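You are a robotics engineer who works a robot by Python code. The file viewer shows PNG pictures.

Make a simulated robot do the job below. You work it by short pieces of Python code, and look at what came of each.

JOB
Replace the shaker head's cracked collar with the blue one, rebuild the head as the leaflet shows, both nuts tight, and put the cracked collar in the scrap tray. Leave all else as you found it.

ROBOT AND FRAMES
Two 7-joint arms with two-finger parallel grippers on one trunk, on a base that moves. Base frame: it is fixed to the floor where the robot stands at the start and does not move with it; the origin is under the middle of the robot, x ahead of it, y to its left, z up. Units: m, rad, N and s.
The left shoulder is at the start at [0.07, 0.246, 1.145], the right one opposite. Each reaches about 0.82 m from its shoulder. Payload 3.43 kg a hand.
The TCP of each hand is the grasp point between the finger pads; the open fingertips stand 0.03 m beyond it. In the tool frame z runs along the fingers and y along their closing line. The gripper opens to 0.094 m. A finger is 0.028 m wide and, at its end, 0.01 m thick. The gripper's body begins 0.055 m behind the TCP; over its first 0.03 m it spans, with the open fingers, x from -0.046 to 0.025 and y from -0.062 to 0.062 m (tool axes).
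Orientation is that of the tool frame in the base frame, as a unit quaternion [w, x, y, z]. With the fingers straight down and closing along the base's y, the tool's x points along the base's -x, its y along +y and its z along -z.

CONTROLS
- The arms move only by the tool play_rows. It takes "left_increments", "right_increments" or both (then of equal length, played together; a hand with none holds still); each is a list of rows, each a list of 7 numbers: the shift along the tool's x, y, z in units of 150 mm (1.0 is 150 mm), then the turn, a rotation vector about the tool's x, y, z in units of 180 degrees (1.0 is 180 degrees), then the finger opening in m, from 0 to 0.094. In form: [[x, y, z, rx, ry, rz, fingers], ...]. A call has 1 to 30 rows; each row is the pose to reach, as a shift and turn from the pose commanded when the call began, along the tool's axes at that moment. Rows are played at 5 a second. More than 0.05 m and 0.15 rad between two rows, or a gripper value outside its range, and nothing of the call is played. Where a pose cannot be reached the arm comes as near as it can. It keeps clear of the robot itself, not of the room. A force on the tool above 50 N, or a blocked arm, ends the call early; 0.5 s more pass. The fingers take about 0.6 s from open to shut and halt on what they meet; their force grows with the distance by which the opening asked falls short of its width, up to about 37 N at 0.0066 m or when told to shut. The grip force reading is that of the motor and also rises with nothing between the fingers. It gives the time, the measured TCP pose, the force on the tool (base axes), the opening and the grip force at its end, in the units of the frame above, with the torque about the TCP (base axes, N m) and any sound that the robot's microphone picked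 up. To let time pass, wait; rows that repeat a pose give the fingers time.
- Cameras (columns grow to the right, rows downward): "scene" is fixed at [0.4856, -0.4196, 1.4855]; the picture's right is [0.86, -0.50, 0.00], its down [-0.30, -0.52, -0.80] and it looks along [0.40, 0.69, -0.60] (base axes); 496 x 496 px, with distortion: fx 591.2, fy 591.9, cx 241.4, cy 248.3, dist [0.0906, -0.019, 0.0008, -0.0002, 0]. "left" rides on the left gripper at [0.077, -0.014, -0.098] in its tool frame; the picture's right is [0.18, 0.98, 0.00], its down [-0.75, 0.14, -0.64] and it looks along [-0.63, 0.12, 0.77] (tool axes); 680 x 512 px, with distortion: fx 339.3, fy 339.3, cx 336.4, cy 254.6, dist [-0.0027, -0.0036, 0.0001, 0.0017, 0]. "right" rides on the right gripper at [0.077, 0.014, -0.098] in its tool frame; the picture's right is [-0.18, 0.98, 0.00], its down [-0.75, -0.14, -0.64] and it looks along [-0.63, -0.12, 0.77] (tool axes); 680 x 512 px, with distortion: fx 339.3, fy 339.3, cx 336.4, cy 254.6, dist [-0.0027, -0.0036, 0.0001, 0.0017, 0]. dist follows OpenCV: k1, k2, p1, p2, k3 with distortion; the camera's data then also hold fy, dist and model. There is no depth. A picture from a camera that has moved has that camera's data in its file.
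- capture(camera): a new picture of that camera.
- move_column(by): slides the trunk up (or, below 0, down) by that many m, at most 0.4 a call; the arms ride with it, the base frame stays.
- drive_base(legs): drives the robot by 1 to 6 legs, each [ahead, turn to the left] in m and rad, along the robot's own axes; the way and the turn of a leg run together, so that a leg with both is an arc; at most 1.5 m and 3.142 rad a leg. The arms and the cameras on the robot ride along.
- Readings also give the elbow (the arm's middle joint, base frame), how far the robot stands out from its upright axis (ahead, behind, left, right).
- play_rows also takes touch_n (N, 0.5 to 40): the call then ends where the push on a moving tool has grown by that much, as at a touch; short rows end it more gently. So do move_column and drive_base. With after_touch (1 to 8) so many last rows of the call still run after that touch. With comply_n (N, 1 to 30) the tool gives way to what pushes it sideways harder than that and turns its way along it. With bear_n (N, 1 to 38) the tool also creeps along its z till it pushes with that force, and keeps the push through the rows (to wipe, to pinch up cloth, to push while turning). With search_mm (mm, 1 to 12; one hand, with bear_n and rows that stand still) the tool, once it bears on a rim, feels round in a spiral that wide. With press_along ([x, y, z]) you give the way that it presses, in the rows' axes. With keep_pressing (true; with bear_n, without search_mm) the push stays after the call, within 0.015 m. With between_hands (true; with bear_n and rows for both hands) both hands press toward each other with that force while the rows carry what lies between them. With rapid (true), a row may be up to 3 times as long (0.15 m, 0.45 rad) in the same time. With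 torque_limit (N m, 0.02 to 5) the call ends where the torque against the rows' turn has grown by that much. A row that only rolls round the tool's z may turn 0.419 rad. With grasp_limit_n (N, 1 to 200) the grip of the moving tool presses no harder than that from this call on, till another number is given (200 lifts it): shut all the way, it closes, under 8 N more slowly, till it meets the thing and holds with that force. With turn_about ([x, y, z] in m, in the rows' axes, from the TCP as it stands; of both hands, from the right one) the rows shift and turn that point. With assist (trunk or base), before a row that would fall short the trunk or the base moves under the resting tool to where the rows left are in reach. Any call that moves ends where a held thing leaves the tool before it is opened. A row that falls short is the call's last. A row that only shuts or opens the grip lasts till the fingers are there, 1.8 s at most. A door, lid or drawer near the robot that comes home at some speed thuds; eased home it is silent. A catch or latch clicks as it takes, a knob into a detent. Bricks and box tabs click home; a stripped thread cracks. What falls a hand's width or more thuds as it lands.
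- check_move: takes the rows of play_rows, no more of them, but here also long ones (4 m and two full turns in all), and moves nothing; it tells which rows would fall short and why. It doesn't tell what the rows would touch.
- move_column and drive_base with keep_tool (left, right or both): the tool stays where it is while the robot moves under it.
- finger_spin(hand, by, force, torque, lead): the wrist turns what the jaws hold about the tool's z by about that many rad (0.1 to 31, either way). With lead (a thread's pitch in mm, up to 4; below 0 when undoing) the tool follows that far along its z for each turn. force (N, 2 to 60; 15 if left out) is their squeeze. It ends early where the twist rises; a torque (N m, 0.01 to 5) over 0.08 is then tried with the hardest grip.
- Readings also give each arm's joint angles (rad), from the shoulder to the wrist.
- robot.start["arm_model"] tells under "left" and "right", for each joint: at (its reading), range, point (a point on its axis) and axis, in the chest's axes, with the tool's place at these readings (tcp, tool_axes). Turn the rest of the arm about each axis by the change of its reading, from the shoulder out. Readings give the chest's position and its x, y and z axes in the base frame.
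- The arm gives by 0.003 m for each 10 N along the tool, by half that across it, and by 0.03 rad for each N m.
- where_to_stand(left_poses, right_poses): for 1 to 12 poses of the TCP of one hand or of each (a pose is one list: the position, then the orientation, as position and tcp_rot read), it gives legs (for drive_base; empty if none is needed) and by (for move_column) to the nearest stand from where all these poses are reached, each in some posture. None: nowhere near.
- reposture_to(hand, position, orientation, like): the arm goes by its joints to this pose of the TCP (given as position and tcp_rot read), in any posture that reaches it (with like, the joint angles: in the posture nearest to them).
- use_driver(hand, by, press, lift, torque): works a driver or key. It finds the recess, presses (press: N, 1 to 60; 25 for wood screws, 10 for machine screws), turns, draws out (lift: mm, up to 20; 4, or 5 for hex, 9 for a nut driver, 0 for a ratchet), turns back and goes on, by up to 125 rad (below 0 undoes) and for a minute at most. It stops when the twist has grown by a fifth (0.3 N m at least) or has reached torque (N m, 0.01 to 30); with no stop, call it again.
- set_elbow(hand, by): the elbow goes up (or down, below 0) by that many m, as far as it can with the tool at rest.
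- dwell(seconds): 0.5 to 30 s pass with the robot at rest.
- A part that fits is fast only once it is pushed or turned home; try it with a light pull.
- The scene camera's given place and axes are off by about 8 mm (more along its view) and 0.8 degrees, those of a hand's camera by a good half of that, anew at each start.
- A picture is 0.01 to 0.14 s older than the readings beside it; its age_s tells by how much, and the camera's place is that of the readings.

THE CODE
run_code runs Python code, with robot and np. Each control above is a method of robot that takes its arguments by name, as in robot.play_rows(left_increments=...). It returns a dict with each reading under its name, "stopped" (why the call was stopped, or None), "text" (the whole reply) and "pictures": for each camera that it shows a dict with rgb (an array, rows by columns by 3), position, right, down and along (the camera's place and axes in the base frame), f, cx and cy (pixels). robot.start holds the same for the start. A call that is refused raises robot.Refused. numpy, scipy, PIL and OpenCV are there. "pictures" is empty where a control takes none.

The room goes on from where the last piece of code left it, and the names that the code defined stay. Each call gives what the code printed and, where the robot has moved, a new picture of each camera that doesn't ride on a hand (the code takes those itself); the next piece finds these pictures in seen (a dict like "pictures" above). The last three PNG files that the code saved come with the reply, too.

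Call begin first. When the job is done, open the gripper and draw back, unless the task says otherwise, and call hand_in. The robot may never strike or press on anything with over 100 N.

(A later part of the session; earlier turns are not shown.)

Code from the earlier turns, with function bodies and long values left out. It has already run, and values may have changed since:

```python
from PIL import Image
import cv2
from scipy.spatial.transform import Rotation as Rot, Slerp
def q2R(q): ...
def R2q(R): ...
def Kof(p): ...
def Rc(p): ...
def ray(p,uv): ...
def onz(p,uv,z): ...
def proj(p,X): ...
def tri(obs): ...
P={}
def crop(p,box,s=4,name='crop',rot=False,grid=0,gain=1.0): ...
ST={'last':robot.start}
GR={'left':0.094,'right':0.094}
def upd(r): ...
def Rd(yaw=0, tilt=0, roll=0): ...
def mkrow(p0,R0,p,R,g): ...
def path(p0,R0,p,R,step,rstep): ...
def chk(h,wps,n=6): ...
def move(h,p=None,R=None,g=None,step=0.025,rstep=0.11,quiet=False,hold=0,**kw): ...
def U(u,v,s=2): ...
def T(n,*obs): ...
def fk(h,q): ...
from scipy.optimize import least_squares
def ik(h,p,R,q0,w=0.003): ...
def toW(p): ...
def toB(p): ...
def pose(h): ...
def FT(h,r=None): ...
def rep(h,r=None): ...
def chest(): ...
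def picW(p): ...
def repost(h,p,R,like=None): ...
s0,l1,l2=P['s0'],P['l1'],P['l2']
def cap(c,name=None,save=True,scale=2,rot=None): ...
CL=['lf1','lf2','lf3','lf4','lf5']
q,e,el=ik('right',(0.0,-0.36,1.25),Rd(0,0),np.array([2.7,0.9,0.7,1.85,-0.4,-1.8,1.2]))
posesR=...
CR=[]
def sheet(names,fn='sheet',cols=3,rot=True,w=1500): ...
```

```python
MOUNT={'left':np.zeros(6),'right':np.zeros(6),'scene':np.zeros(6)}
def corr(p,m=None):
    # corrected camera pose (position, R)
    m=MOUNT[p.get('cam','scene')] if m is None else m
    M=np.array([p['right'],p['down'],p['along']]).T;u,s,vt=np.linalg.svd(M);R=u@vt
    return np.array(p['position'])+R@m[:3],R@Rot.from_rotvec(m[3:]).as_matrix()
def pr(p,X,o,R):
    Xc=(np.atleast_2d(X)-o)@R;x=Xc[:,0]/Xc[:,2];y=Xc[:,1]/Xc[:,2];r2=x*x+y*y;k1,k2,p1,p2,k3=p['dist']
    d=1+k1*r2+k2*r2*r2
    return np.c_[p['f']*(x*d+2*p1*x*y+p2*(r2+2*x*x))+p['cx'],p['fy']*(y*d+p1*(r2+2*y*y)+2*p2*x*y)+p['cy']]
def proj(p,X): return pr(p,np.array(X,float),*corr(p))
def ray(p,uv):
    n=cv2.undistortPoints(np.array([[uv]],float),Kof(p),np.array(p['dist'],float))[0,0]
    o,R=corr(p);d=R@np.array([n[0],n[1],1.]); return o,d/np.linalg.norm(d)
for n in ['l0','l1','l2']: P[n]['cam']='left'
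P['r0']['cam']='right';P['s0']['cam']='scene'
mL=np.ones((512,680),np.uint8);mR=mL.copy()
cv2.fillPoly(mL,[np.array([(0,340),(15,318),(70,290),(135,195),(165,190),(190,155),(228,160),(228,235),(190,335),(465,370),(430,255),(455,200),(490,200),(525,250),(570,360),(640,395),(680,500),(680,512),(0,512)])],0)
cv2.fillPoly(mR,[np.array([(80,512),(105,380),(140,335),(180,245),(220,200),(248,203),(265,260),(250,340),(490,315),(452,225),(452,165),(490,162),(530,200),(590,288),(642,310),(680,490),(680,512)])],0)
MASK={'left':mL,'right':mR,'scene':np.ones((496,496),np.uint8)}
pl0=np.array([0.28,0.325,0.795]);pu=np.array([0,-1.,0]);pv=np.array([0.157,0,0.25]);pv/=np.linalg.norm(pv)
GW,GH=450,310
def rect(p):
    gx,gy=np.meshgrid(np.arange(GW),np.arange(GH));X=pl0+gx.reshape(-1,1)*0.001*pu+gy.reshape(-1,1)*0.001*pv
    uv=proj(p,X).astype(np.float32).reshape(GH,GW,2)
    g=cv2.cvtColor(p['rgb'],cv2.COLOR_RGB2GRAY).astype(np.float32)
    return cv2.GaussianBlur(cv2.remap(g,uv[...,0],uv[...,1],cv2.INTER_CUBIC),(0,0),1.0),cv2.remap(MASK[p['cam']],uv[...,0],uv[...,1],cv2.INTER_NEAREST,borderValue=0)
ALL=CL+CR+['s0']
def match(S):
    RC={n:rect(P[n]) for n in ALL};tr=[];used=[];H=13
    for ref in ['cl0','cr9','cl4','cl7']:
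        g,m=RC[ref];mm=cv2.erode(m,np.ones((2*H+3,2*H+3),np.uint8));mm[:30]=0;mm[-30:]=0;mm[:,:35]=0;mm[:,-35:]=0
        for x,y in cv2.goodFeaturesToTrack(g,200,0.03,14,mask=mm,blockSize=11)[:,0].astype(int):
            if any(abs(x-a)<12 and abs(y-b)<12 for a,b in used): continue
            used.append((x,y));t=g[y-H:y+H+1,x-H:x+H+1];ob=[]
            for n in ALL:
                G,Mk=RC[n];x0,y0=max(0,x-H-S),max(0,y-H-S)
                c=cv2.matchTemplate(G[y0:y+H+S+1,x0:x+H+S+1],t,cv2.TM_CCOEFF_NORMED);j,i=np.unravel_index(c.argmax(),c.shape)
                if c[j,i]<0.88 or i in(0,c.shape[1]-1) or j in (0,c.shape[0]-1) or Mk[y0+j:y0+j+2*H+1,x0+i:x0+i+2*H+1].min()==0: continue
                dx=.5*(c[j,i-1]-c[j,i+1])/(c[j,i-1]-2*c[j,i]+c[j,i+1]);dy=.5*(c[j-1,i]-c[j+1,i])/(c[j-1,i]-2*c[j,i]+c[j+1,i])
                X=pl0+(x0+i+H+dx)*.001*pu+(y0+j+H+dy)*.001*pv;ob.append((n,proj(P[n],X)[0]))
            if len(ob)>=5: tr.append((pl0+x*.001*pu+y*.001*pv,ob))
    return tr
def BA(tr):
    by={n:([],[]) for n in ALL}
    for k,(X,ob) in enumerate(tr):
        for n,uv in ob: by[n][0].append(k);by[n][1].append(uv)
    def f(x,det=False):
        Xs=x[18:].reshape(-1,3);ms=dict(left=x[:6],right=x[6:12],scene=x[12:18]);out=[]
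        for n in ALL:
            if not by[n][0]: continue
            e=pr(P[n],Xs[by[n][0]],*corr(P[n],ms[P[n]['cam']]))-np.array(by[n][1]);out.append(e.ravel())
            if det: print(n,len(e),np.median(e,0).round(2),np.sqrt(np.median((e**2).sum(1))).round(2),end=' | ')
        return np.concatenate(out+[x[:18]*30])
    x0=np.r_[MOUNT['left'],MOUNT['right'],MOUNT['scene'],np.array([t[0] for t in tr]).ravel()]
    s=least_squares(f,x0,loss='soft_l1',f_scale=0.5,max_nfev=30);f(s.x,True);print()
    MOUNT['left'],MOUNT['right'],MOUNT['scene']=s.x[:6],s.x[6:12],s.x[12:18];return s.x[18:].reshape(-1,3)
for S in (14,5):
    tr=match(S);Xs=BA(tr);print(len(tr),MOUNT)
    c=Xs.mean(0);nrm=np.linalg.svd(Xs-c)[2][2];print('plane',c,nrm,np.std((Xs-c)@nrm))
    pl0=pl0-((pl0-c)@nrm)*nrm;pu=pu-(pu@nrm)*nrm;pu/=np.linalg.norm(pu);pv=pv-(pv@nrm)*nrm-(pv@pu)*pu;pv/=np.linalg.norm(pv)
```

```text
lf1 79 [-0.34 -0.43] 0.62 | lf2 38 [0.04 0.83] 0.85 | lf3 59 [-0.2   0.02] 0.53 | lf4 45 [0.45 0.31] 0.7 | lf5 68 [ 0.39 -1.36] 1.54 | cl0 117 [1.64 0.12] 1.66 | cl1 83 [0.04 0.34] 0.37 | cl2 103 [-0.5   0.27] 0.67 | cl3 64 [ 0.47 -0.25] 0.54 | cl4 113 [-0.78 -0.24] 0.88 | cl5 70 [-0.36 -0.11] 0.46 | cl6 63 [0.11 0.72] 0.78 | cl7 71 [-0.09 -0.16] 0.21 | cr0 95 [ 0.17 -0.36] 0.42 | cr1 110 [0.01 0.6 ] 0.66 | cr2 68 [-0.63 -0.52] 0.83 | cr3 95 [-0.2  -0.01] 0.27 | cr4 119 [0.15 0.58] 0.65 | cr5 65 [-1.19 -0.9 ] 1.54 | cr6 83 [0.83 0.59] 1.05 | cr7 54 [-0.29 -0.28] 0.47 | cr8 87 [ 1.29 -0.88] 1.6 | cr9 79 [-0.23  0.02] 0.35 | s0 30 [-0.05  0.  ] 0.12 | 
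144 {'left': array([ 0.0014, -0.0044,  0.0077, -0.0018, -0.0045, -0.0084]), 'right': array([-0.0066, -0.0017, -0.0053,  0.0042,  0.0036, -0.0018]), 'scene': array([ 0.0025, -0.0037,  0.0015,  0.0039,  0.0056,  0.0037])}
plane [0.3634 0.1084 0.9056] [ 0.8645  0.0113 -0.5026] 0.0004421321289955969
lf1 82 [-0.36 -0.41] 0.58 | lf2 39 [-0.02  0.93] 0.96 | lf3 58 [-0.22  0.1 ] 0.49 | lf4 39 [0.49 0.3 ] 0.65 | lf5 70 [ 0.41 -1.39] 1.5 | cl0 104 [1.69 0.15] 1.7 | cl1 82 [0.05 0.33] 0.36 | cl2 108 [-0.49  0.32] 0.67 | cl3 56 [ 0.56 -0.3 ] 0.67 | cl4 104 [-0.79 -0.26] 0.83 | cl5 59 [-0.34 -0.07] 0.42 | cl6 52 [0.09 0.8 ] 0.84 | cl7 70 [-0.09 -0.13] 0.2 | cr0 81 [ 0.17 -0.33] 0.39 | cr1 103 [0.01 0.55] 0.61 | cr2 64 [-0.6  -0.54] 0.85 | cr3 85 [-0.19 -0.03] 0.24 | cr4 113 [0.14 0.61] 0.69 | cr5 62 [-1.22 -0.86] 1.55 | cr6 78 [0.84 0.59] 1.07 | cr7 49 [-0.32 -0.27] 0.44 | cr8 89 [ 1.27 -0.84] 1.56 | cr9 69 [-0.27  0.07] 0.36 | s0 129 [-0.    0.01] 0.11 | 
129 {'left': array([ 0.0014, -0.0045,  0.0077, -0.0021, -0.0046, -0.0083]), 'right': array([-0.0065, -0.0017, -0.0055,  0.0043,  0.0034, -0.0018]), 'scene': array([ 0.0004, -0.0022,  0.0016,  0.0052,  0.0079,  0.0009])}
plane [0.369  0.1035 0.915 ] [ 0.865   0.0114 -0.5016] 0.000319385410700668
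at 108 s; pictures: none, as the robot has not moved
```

```python
from scipy.sparse import lil_matrix
by={n:([],[]) for n in ALL}
for k,(X,ob) in enumerate(tr):
    for n,uv in ob: by[n][0].append(k);by[n][1].append(uv)
NV=len(ALL)
def vpose(p,m,d):
    o,R=corr(p,m)
    if p['cam']=='scene': return o,R
    dR=Rot.from_rotvec(d[3:]).as_matrix();return p['tcp']+d[:3]+dR@(o-p['tcp']),dR@R
def f(x,st=0.0005,sr=0.002):
    D=x[18:18+6*NV].reshape(-1,6);Xs=x[18+6*NV:].reshape(-1,3);ms=dict(left=x[:6],right=x[6:12],scene=x[12:18]);out=[]
    for i,n in enumerate(ALL):
        e=(pr(P[n],Xs[by[n][0]],*vpose(P[n],ms[P[n]['cam']],D[i]))-np.array(by[n][1])).ravel()/0.25
        out.append(e/np.sqrt(np.sqrt(1+(e/2)**2)))
    return np.concatenate(out+[x[:18]/0.007,(D/np.r_[[st]*3,[sr]*3]).ravel()])
x0=np.r_[MOUNT['left'],MOUNT['right'],MOUNT['scene'],np.zeros(6*NV),Xs.ravel()]
s=least_squares(f,x0,max_nfev=15,x_scale=0.001)
C=np.linalg.inv(s.jac.T@s.jac);print(s.x[:18].reshape(3,6),'\n',np.sqrt(np.diag(C))[:18].reshape(3,6));D=s.x[18:18+6*NV].reshape(-1,6);print(D.std(0)*1000,np.median(abs(s.fun))*.25)
MOUNT['left'],MOUNT['right'],MOUNT['scene']=s.x[:6].copy(),s.x[6:12].copy(),s.x[12:18].copy()
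from PIL import ImageDraw
def view(p,name,box=None,s=2,pts=(),lines=(),gain=1.0,grid=0,gamma=1.0):
    # box and labels in ROTATED (upright) pixel coordinates for hand cameras
    rot=p['cam']!='scene';a=p['rgb'][::-1,::-1] if rot else p['rgb'];H,W=a.shape[:2]
    a=(np.clip(a/255.*gain,0,1)**gamma*255).astype(np.uint8);box=box or (0,0,W,H)
    im=Image.fromarray(a).crop(box).resize((int((box[2]-box[0])*s),int((box[3]-box[1])*s)),Image.BICUBIC);d=ImageDraw.Draw(im)
    def px(X):
        uv=proj(p,X)
        if rot: uv=np.array([W-1,H-1])-uv
        return (uv-box[:2]+.5)*s-.5
    for X in pts:
        u,v=px(X)[0];d.line([(u-5,v),(u+5,v)],fill=(0,255,255));d.line([(u,v-5),(u,v+5)],fill=(0,255,255))
    for L in lines: d.line([tuple(q) for q in px(np.array(L))],fill=(0,255,255))
    if grid:
        for x in range((box[0]//grid+1)*grid,box[2],grid):
            X=(x-box[0]+.5)*s; d.line([(X,0),(X,8)],fill=(255,0,255)); d.text((X+2,8),str(x),fill=(255,0,255))
        for y in range((box[1]//grid+1)*grid,box[3],grid):
            Y=(y-box[1]+.5)*s; d.line([(0,Y),(8,Y)],fill=(255,0,255)); d.text((10,Y-5),str(y),fill=(255,0,255))
    if name: im.save(name+'.png')
    return im
def hcat(ims,name):
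    W=sum(i.width for i in ims);H=max(i.height for i in ims);o=Image.new('RGB',(W,H));x=0
    for i in ims: o.paste(i,(x,0));x+=i.width
    if name: o.save(name+'.png')
    return o
def fingerlines(p):
    g=p['gap']/2;return [[p['tcp']+p['R']@np.array(v) for v in [(-.014,s*g,-.03),(-.014,s*g,.03),(.014,s*g,.03),(.014,s*g,-.03)]] for s in(1,-1)]
view(P['cl4'],'a',(100,100,600,400),s=2.5,lines=fingerlines(P['cl4']),gamma=.6);view(P['cr9'],'b',(80,130,580,430),s=2.5,lines=fingerlines(P['cr9']),gamma=.6);
```

```text
[[-0.0003 -0.0045  0.0079 -0.0014 -0.0009 -0.0063]
 [-0.006  -0.0026 -0.0057  0.0027  0.0018 -0.0032]
 [ 0.0006  0.0018  0.0033  0.0083  0.008  -0.0004]] 
 [[0.0003 0.0004 0.0004 0.0008 0.001  0.001 ]
 [0.0004 0.0004 0.0005 0.0009 0.0011 0.0011]
 [0.0015 0.0014 0.0014 0.0011 0.0012 0.0011]]
[0.4564 0.4798 0.3473 1.0597 0.9755 0.8534] 0.03938870961245272
at 108 s; pictures: a.png, b.png
```

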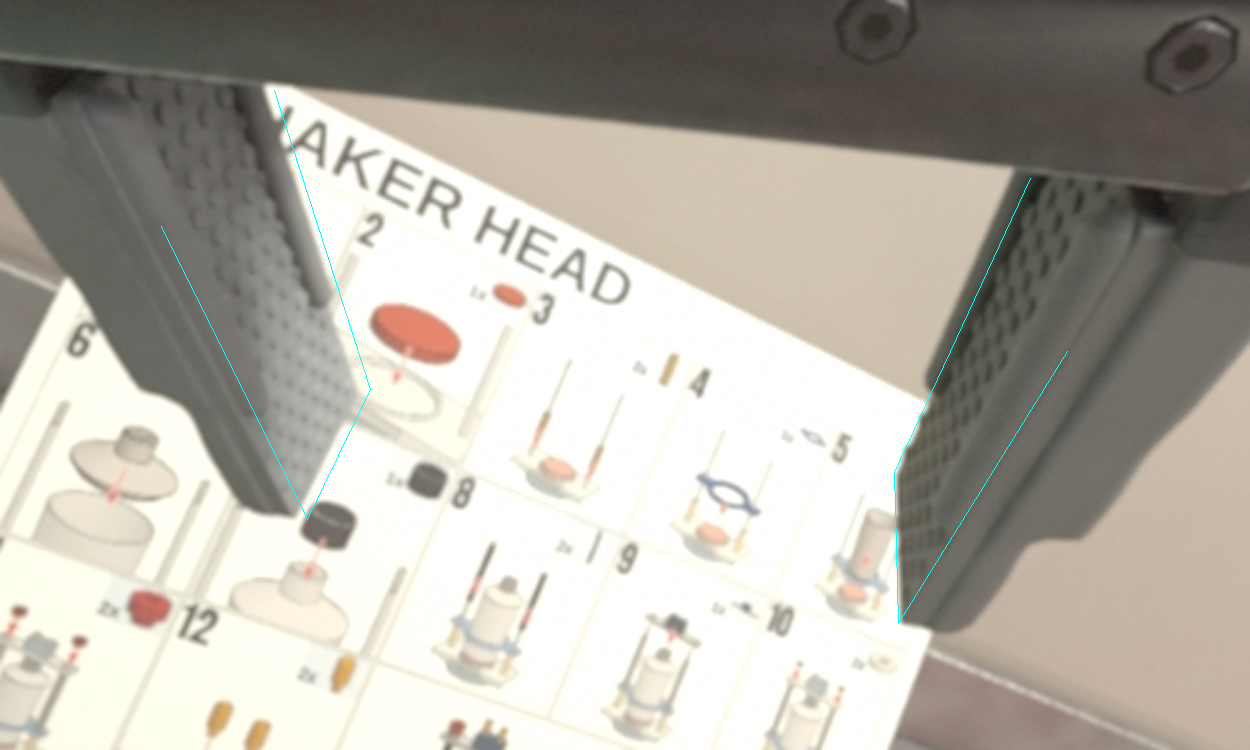

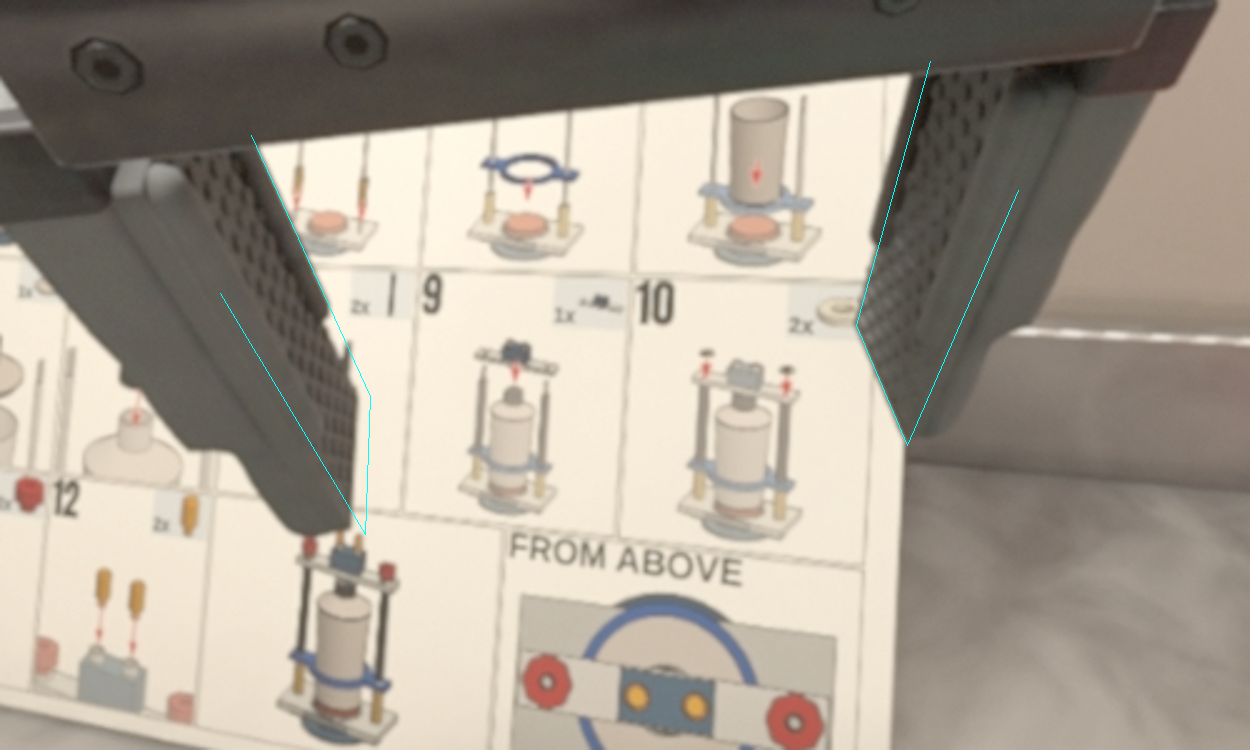

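```python
CMD={h:pose(h) for h in ['left','right']}
def sync(h): CMD[h]=pose(h)
def move(h,p=None,R=None,g=None,step=0.025,rstep=0.11,quiet=False,hold=0,fix=0.0,**kw):
    p0,R0=CMD[h]
    p=p0 if p is None else np.array(p,float); R=R0 if R is None else R
    if g is not None: GR[h]=g
    pts=path(p0,R0,p,R,step,rstep); pts+= [pts[-1]]*hold
    while pts:
        p0,R0=CMD[h];ch,pts=pts[:30],pts[30:]
        r=upd(robot.play_rows(**{h+'_increments':[mkrow(p0,R0,a,A,GR[h]) for a,A in ch]},**kw))
        CMD[h]=ch[-1]
        if r['stopped'] or 'out of reach' in r['text'] or 'bear_n' in kw or 'comply_n' in kw: sync(h);break
    p1,R1=pose(h);er=Rot.from_matrix(R1@R.T).as_rotvec()
    if not quiet or r['stopped'] or 'out of reach' in r['text']: rep(h);print('     err mm',((p1-p)*1000).round(1),'mrad',(er*1000).round(0))
    return r
def rel(h,d,**kw): return move(h,CMD[h][0]+np.array(d,float),**kw)
def shot(h,name,**kw):
    upd(robot.dwell(seconds=0.5));return cap(h,name,save=False)
move('left',(0.0,0.2,1.17),Rd(-60,15));move('left',(0.0,0.17,1.10),Rd(-90,20));shot('left','h1')
move('right',(0.0,-0.2,1.17),Rd(60,15));move('right',(0.0,-0.17,1.10),Rd(90,20));shot('right','h2')
view(P['h1'],'a',s=2);view(P['h2'],'b',s=2);
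```

```text
L t 110.2 pos [-0.0004  0.2016  1.1699] z [ 0.13  -0.215 -0.968] yaw -59.9 F [-0.4  0.1  0.4] M [ 0.03  0.03 -0.01] gap 0.0941 gf 0.0 stop: None
     err mm [-0.4  1.6 -0.1] mrad [ 9. -0.  1.]
L t 111.9 pos [-0.0019  0.17    1.0991] z [ 0.001 -0.336 -0.942] yaw -89.8 F [ 0.5 -0.1  0.4] M [-0.03  0.02  0.  ] gap 0.0941 gf 0.0 stop: None
     err mm [-1.9 -0.  -0.9] mrad [6. 1. 4.]
R t 114.9 pos [ 0.001  -0.2012  1.1701] z [ 0.127  0.221 -0.967] yaw 60.3 F [0.6 0.9 0. ] M [0.01 0.04 0.  ] gap 0.094 gf 0.0 stop: None
     err mm [ 1.  -1.2  0.1] mrad [-4.  1.  5.]
R t 116.4 pos [ 0.0007 -0.1696  1.0995] z [ 0.002  0.346 -0.938] yaw 90.3 F [ 0.9  0.6 -0.5] M [ 0.01 -0.   -0.03] gap 0.094 gf 0.0 stop: None
     err mm [ 0.7  0.4 -0.5] mrad [ 4. -3.  5.]
at 117 s; pictures: scene, a.png, b.png
```

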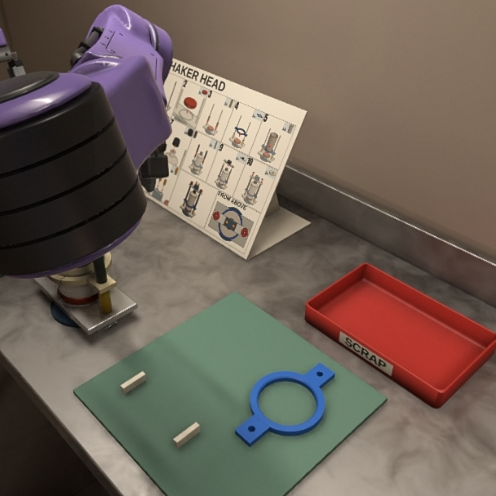

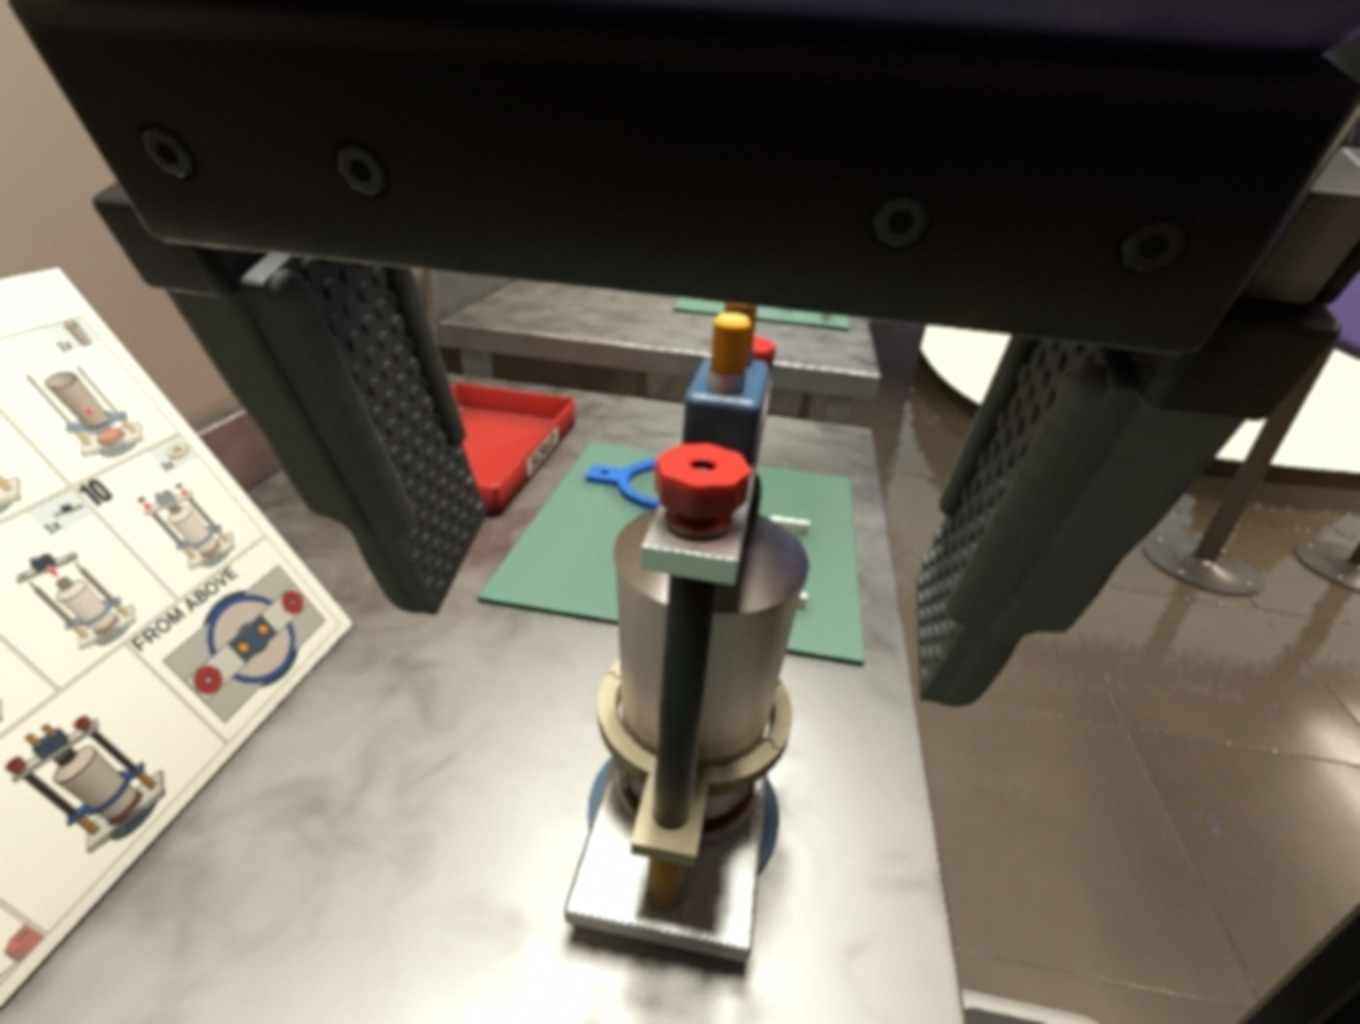

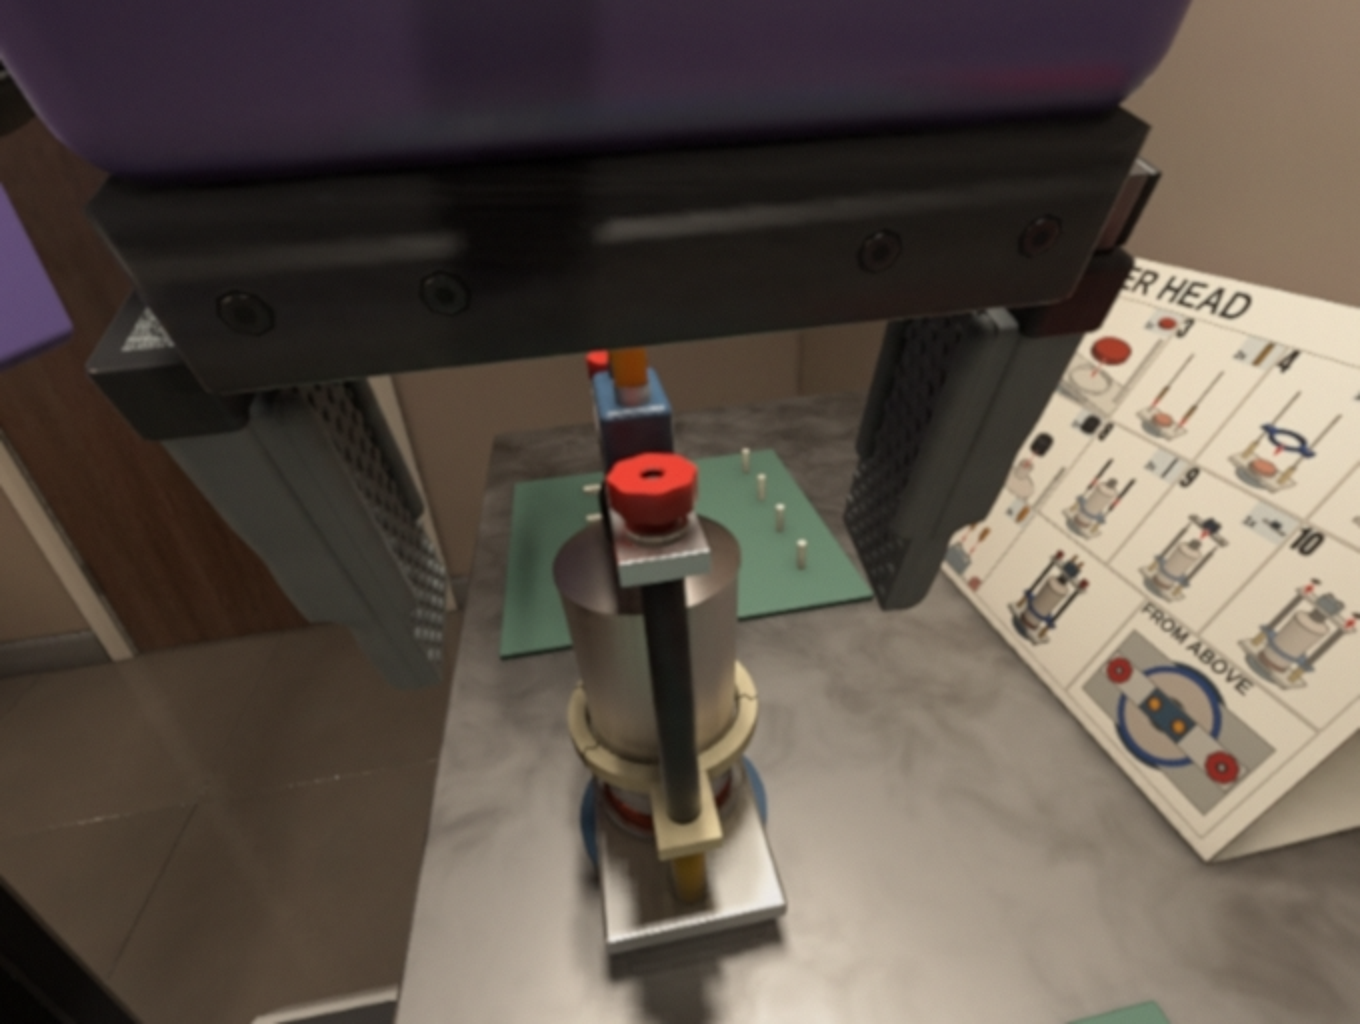

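```python
move('right',(0.0,-0.28,1.17),Rd(60,10),quiet=True)
move('left',(0.0,0.15,1.15),Rd(-90,0),quiet=True);move('left',(0.0,0.07,1.15),Rd(-90,-10));shot('left','h3')
move('left',(-0.02,0.04,1.15),Rd(0,0));shot('left','h4')
move('left',(-0.06,0.1,1.12),Rd(-30,20),quiet=True);move('left',(-0.07,0.1,1.05),Rd(-40,45));shot('left','h5')
move('left',(-0.03,0.3,1.17),Rd(-30,10),quiet=True)
for n in ['h3','h4','h5']: view(P[n],n,(140,130,560,512),s=3,grid=20)
```

```text
L t 121.6 pos [-0.0013  0.0689  1.1508] z [-0.006  0.182 -0.983] yaw -89.7 F [-0.   0.4  0.1] M [-0.02 -0.01  0.02] gap 0.0941 gf 0.1 stop: None
     err mm [-1.3 -1.1  0.8] mrad [8. 5. 6.]
L t 125.5 pos [-0.0197  0.0411  1.1506] z [-0.003  0.008 -1.   ] yaw 0.0 F [ 0.2 -0.5 -0.4] M [-0.03  0.01 -0.02] gap 0.0941 gf 0.0 stop: None
     err mm [0.3 1.1 0.6] mrad [8. 3. 0.]
L t 128.9 pos [-0.0612  0.0989  1.1041] z [ 0.353 -0.217 -0.91 ] yaw -31.8 F [ 0.1 -1.3 -0.1] M [-0.02  0.   -0.02] gap 0.0941 gf 0.1 stop: None
   > left hand out of reach, approached as far as the arm can: row 2 (row 2: joint 4 at its end (1 is at the shoulder); short by 0.014 m and 0.087 rad)
     err mm [ 8.8 -1.1 54.1] mrad [212. 289. 141.]
at 132 s; pictures: scene, h3.png, h4.png, h5.png
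```

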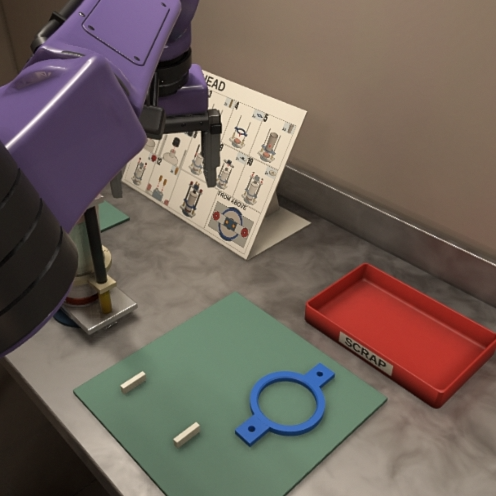

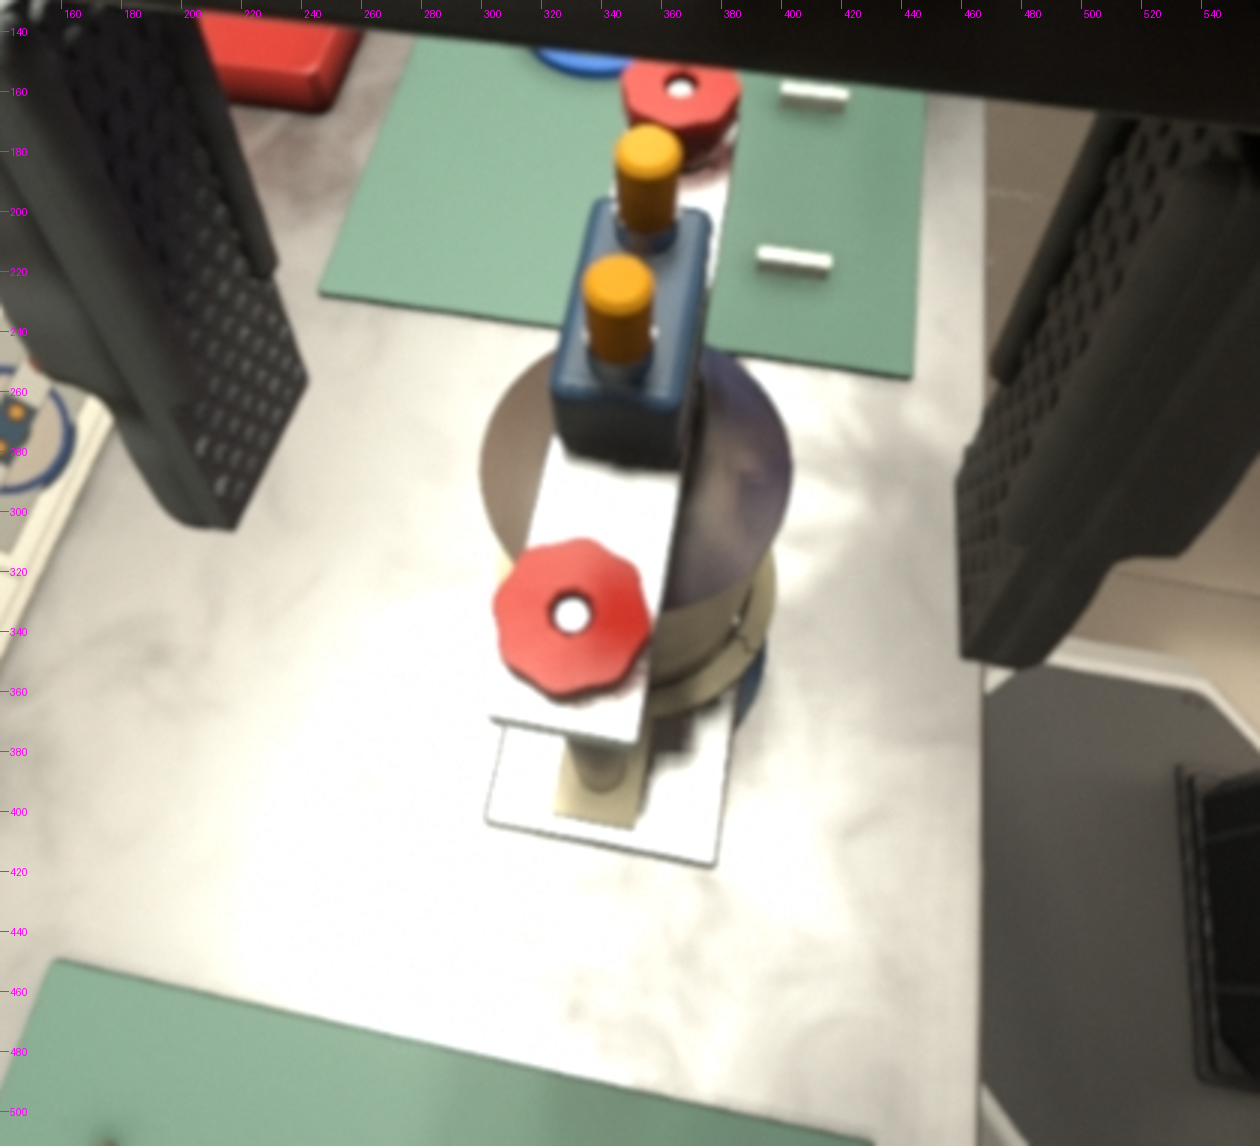

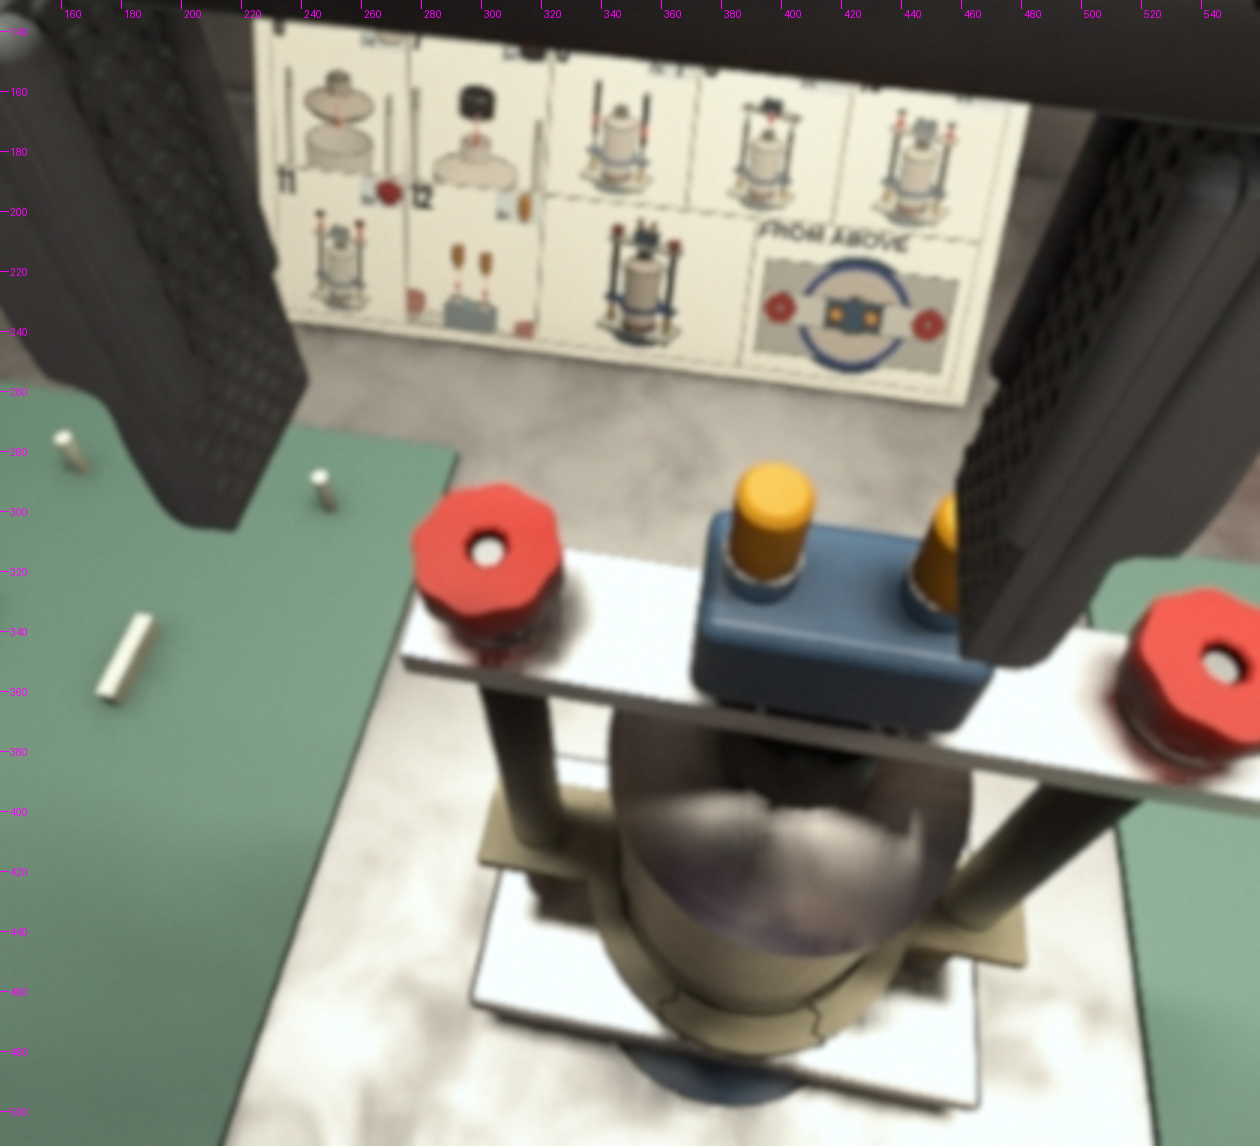

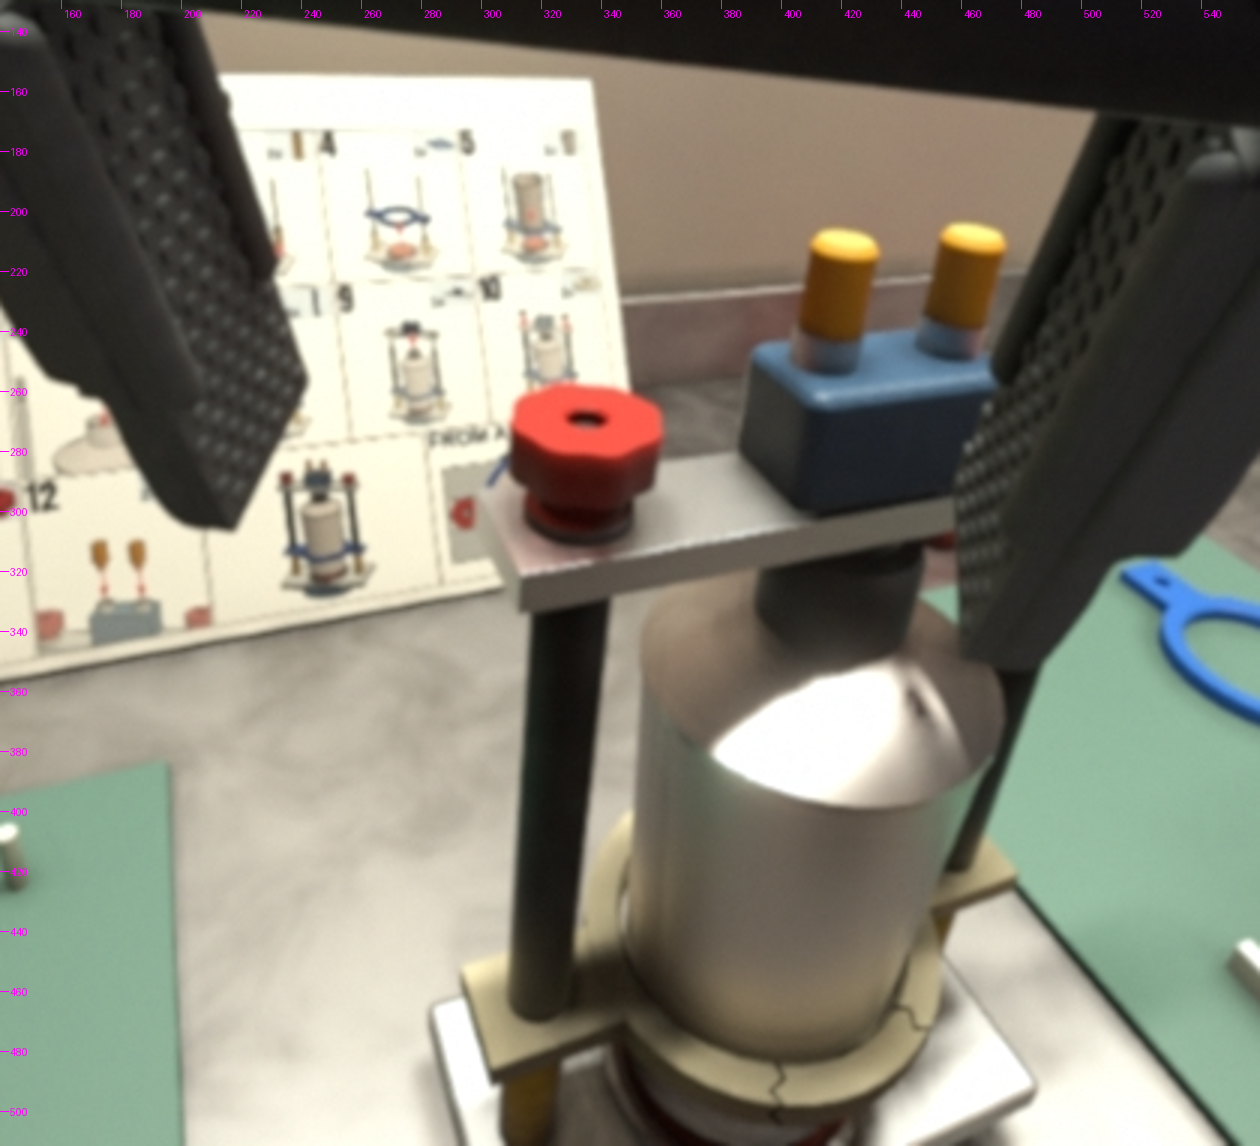

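```python
def V(u,v,box=(0,0),s=2): return (679-(box[0]+(u+.5)/s-.5),511-(box[1]+(v+.5)/s-.5))
B=(140,130);h1,h2,h3,h4,h5=[P['h%d'%i] for i in range(1,6)]
v3=lambda u,v:V(u,v,B,3)
T('nutL hole',(h1,V(703,465)),(h3,v3(571,612)),(h4,v3(487,547)),(h5,v3(587,418)))
T('nutR hole',(h2,V(653,474)),(h3,v3(681,84)),(h4,v3(1222,661)))
T('rodL top',(h3,v3(572,615)),(h4,v3(488,552)))
T('rodR top',(h3,v3(680,90)),(h4,v3(1221,666)))
T('pinL',(h1,V(732,319)),(h3,v3(619,278)),(h4,v3(776,487)),(h5,v3(845,240)))
T('pinR',(h3,v3(649,146)),(h5,v3(973,234)))
T('bar FL top',(h1,V(739,561)),(h3,v3(637,739)),(h4,v3(402,654)),(h5,v3(521,578)))
T('bar BL top',(h1,V(644,545)),(h3,v3(490,716)),(h5,v3(474,487)))
T('bar FL bot',(h1,V(735,583)),(h5,v3(520,611)))
T('collar FL top',(h1,V(698,852)),(h3,v3(634,826)),(h4,v3(479,859)),(h5,v3(495,1071)))
T('collar BL top',(h1,V(634,842)),(h3,v3(555,812)),(h5,v3(461,969)))
T('collar FR top',(h2,V(658,848)),(h4,v3(1027,962)),(h5,v3(1016,875)))
T('plate FL',(h1,V(750,946)),(h3,v3(714,862)),(h4,v3(472,997)))
T('plate FR',(h2,V(607,944)),(h4,v3(978,1103)),(h5,v3(1035,1083)))
T('matL corner',(h2,V(872,596)),(h4,v3(459,452)),(h5,v3(168,763)),(P['cl5'],V(315*2,479*2)))
T('peg4',(h2,V(802,543)),(h4,v3(320,477)),(h5,v3(7,831)))
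T('matR corner',(h1,V(482,598)),(h3,v3(319,292)),(s0,(235,292)))
```

```text
nutL hole [0.0069 0.0706 1.058 ] [array([-1.9, -0.1]), array([ 1.6, -0.1]), array([-0.2,  1. ]), array([-0.2, -0.7])]
nutR hole [ 0.0076 -0.073   1.0583] [array([0.7, 0.1]), array([ 0.9, -0.4]), array([-0.9, -0.2])]
rodL top [0.0058 0.0704 1.0565] [array([0.1, 0.1]), array([ 0.1, -0.1])]
rodR top [ 0.0071 -0.0727  1.0571] [array([0.1, 0.1]), array([ 0.1, -0.1])]
pinL [0.0077 0.0156 1.0927] [array([-1.5,  0.4]), array([ 2.5, -1. ]), array([-0.3,  0.1]), array([-0.8, -0.3])]
pinR [ 0.0068 -0.0174  1.0936] [array([ 0.9, -1.4]), array([-1.5,  0.7])]
bar FL top [-0.0093  0.0877  1.0342] [array([-1.2, -0. ]), array([ 1.7, -0.7]), array([0.2, 0.4]), array([-1.3, -0.4])]
bar BL top [0.0217 0.089  1.0357] [array([-1.6,  0.3]), array([ 2.2, -0.4]), array([-0.3, -0.6])]
bar FL bot [-0.0081  0.0879  1.0256] [array([0.1, 0.3]), array([ 0.1, -0.3])]
collar FL top [-0.0087  0.0872  0.8765] [array([-0.9, -0.3]), array([ 0.6, -0.1]), array([-0.1,  0.4]), array([-0.4, -0.1])]
collar BL top [0.0197 0.0887 0.8776] [array([-1.4,  0.6]), array([ 1.8, -0.6]), array([-0.5, -0.8])]
collar FR top [-0.0065 -0.0904  0.876 ] [array([-0.5,  0.2]), array([0.6, 0.2]), array([-0.9, -0.3])]
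plate FL [-0.0401  0.0876  0.8125] [array([-1.1,  0. ]), array([ 1. , -0.2]), array([-0.3, -0.1])]
plate FR [-0.0377 -0.0924  0.8108] [array([-0.5,  0.6]), array([-0.2,  0.6]), array([-0.9, -1.3])]
matL corner [0.2138 0.1707 0.7859] [array([0.2, 0.4]), array([0.3, 0.6]), array([ 0.6, -0.9]), array([-1.2, -1.8])]
peg4 [0.1653 0.2237 0.8168] [array([0.2, 0.3]), array([-0.6,  0.6]), array([ 0.3, -1.1])]
matR corner [ 0.2156 -0.1607  0.7858] [array([0.4, 0.5]), array([0.2, 0. ]), array([-0.5,  0.6])]
at 132 s; pictures: none, as the robot has not moved
```

```python
move('left',(0.007,0.2,1.17),Rd(-90,0),quiet=True)
move('left',(0.007,0.0705,1.15),Rd(-90,0),g=0.038,hold=3)
move('right',(0.0,-0.16,1.17),Rd(80,30),quiet=True);move('right',(0.0,-0.08,1.17),Rd(90,45))
shot('left','a1');shot('right','a2')
a=view(P['a1'],None,(200,150,480,420),s=3,lines=fingerlines(P['a1']),pts=[(0.007,0.0705,1.058)],gamma=.7)
b=view(P['a2'],None,(230,170,440,440),s=3,lines=fingerlines(P['a1']),gamma=.7)
hcat([a,b],'a');print(ST['last']['left_joint angles'])
```

```text
L t 136.4 pos [0.0081 0.0701 1.1513] z [-0.002 -0.004 -1.   ] yaw -89.9 F [-1.  -0.4  0.1] M [ 0.05 -0.02  0.02] gap 0.0382 gf 0.0 stop: None
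     err mm [ 1.1 -0.4  1.3] mrad [-4.  2.  2.]
R t 139.3 pos [ 0.0035 -0.0795  1.1694] z [-0.     0.705 -0.709] yaw 90.1 F [ 0.5  0.2 -0.7] M [-0.04 -0.02  0.01] gap 0.094 gf 0.1 stop: None
     err mm [ 3.5  0.5 -0.6] mrad [-3. -1.  1.]
[2.246, 0.513, 1.145, 1.874, -0.536, -1.63, 0.093]
at 140 s; pictures: scene, a.png
```

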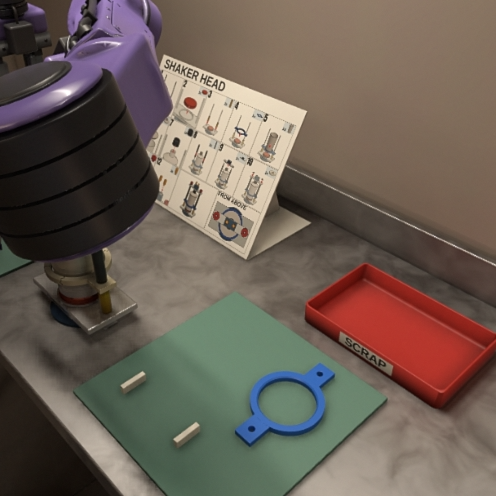

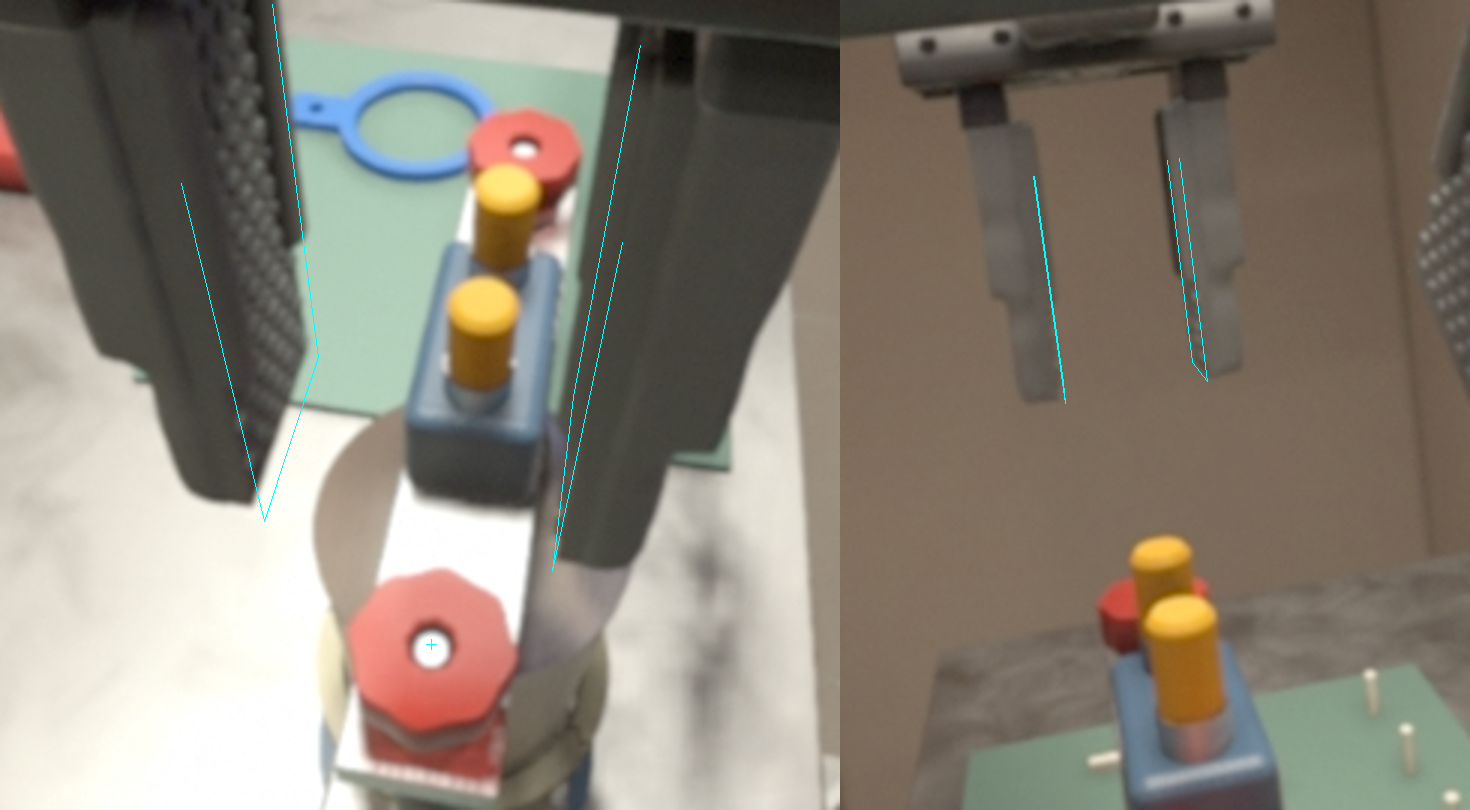

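```python
move('right',(0.0,-0.17,1.15),Rd(75,40),quiet=True)
move('left',(0.0065,0.0705,1.10),Rd(-67.5,0),g=0.045,quiet=True)
move('left',(0.0065,0.0705,1.073),touch_n=5)
def circ(c,r,n=48,R=np.eye(3)): 
    t=np.linspace(0,2*np.pi,n+1);return np.array(c)+np.c_[r*np.cos(t),r*np.sin(t),0*t]@R.T
def axis(p,d): return p['tcp']+p['R'][:,2]*d
def atz(p,z): return axis(p,(z-p['tcp'][2])/p['R'][2,2])
a1=shot('left','a1');a2=shot('right','a2')
c=atz(a1,1.058)
hcat([view(a1,None,(260,190,420,350),s=5,lines=[circ(c,.015),circ(c,.0045)],gamma=.7),view(a2,None,(240,190,400,350),s=5,lines=fingerlines(a1),gamma=.7)],'a');
```

```text
L t 144.8 pos [0.0056 0.0701 1.0749] z [-0.003 -0.003 -1.   ] yaw -67.6 F [-0.2 -0.4  0.5] M [ 0.03  0.   -0.01] gap 0.0452 gf 0.1 stop: None
     err mm [-0.9 -0.4  1.9] mrad [-3.  3. -1.]
at 146 s; pictures: scene, a.png
```

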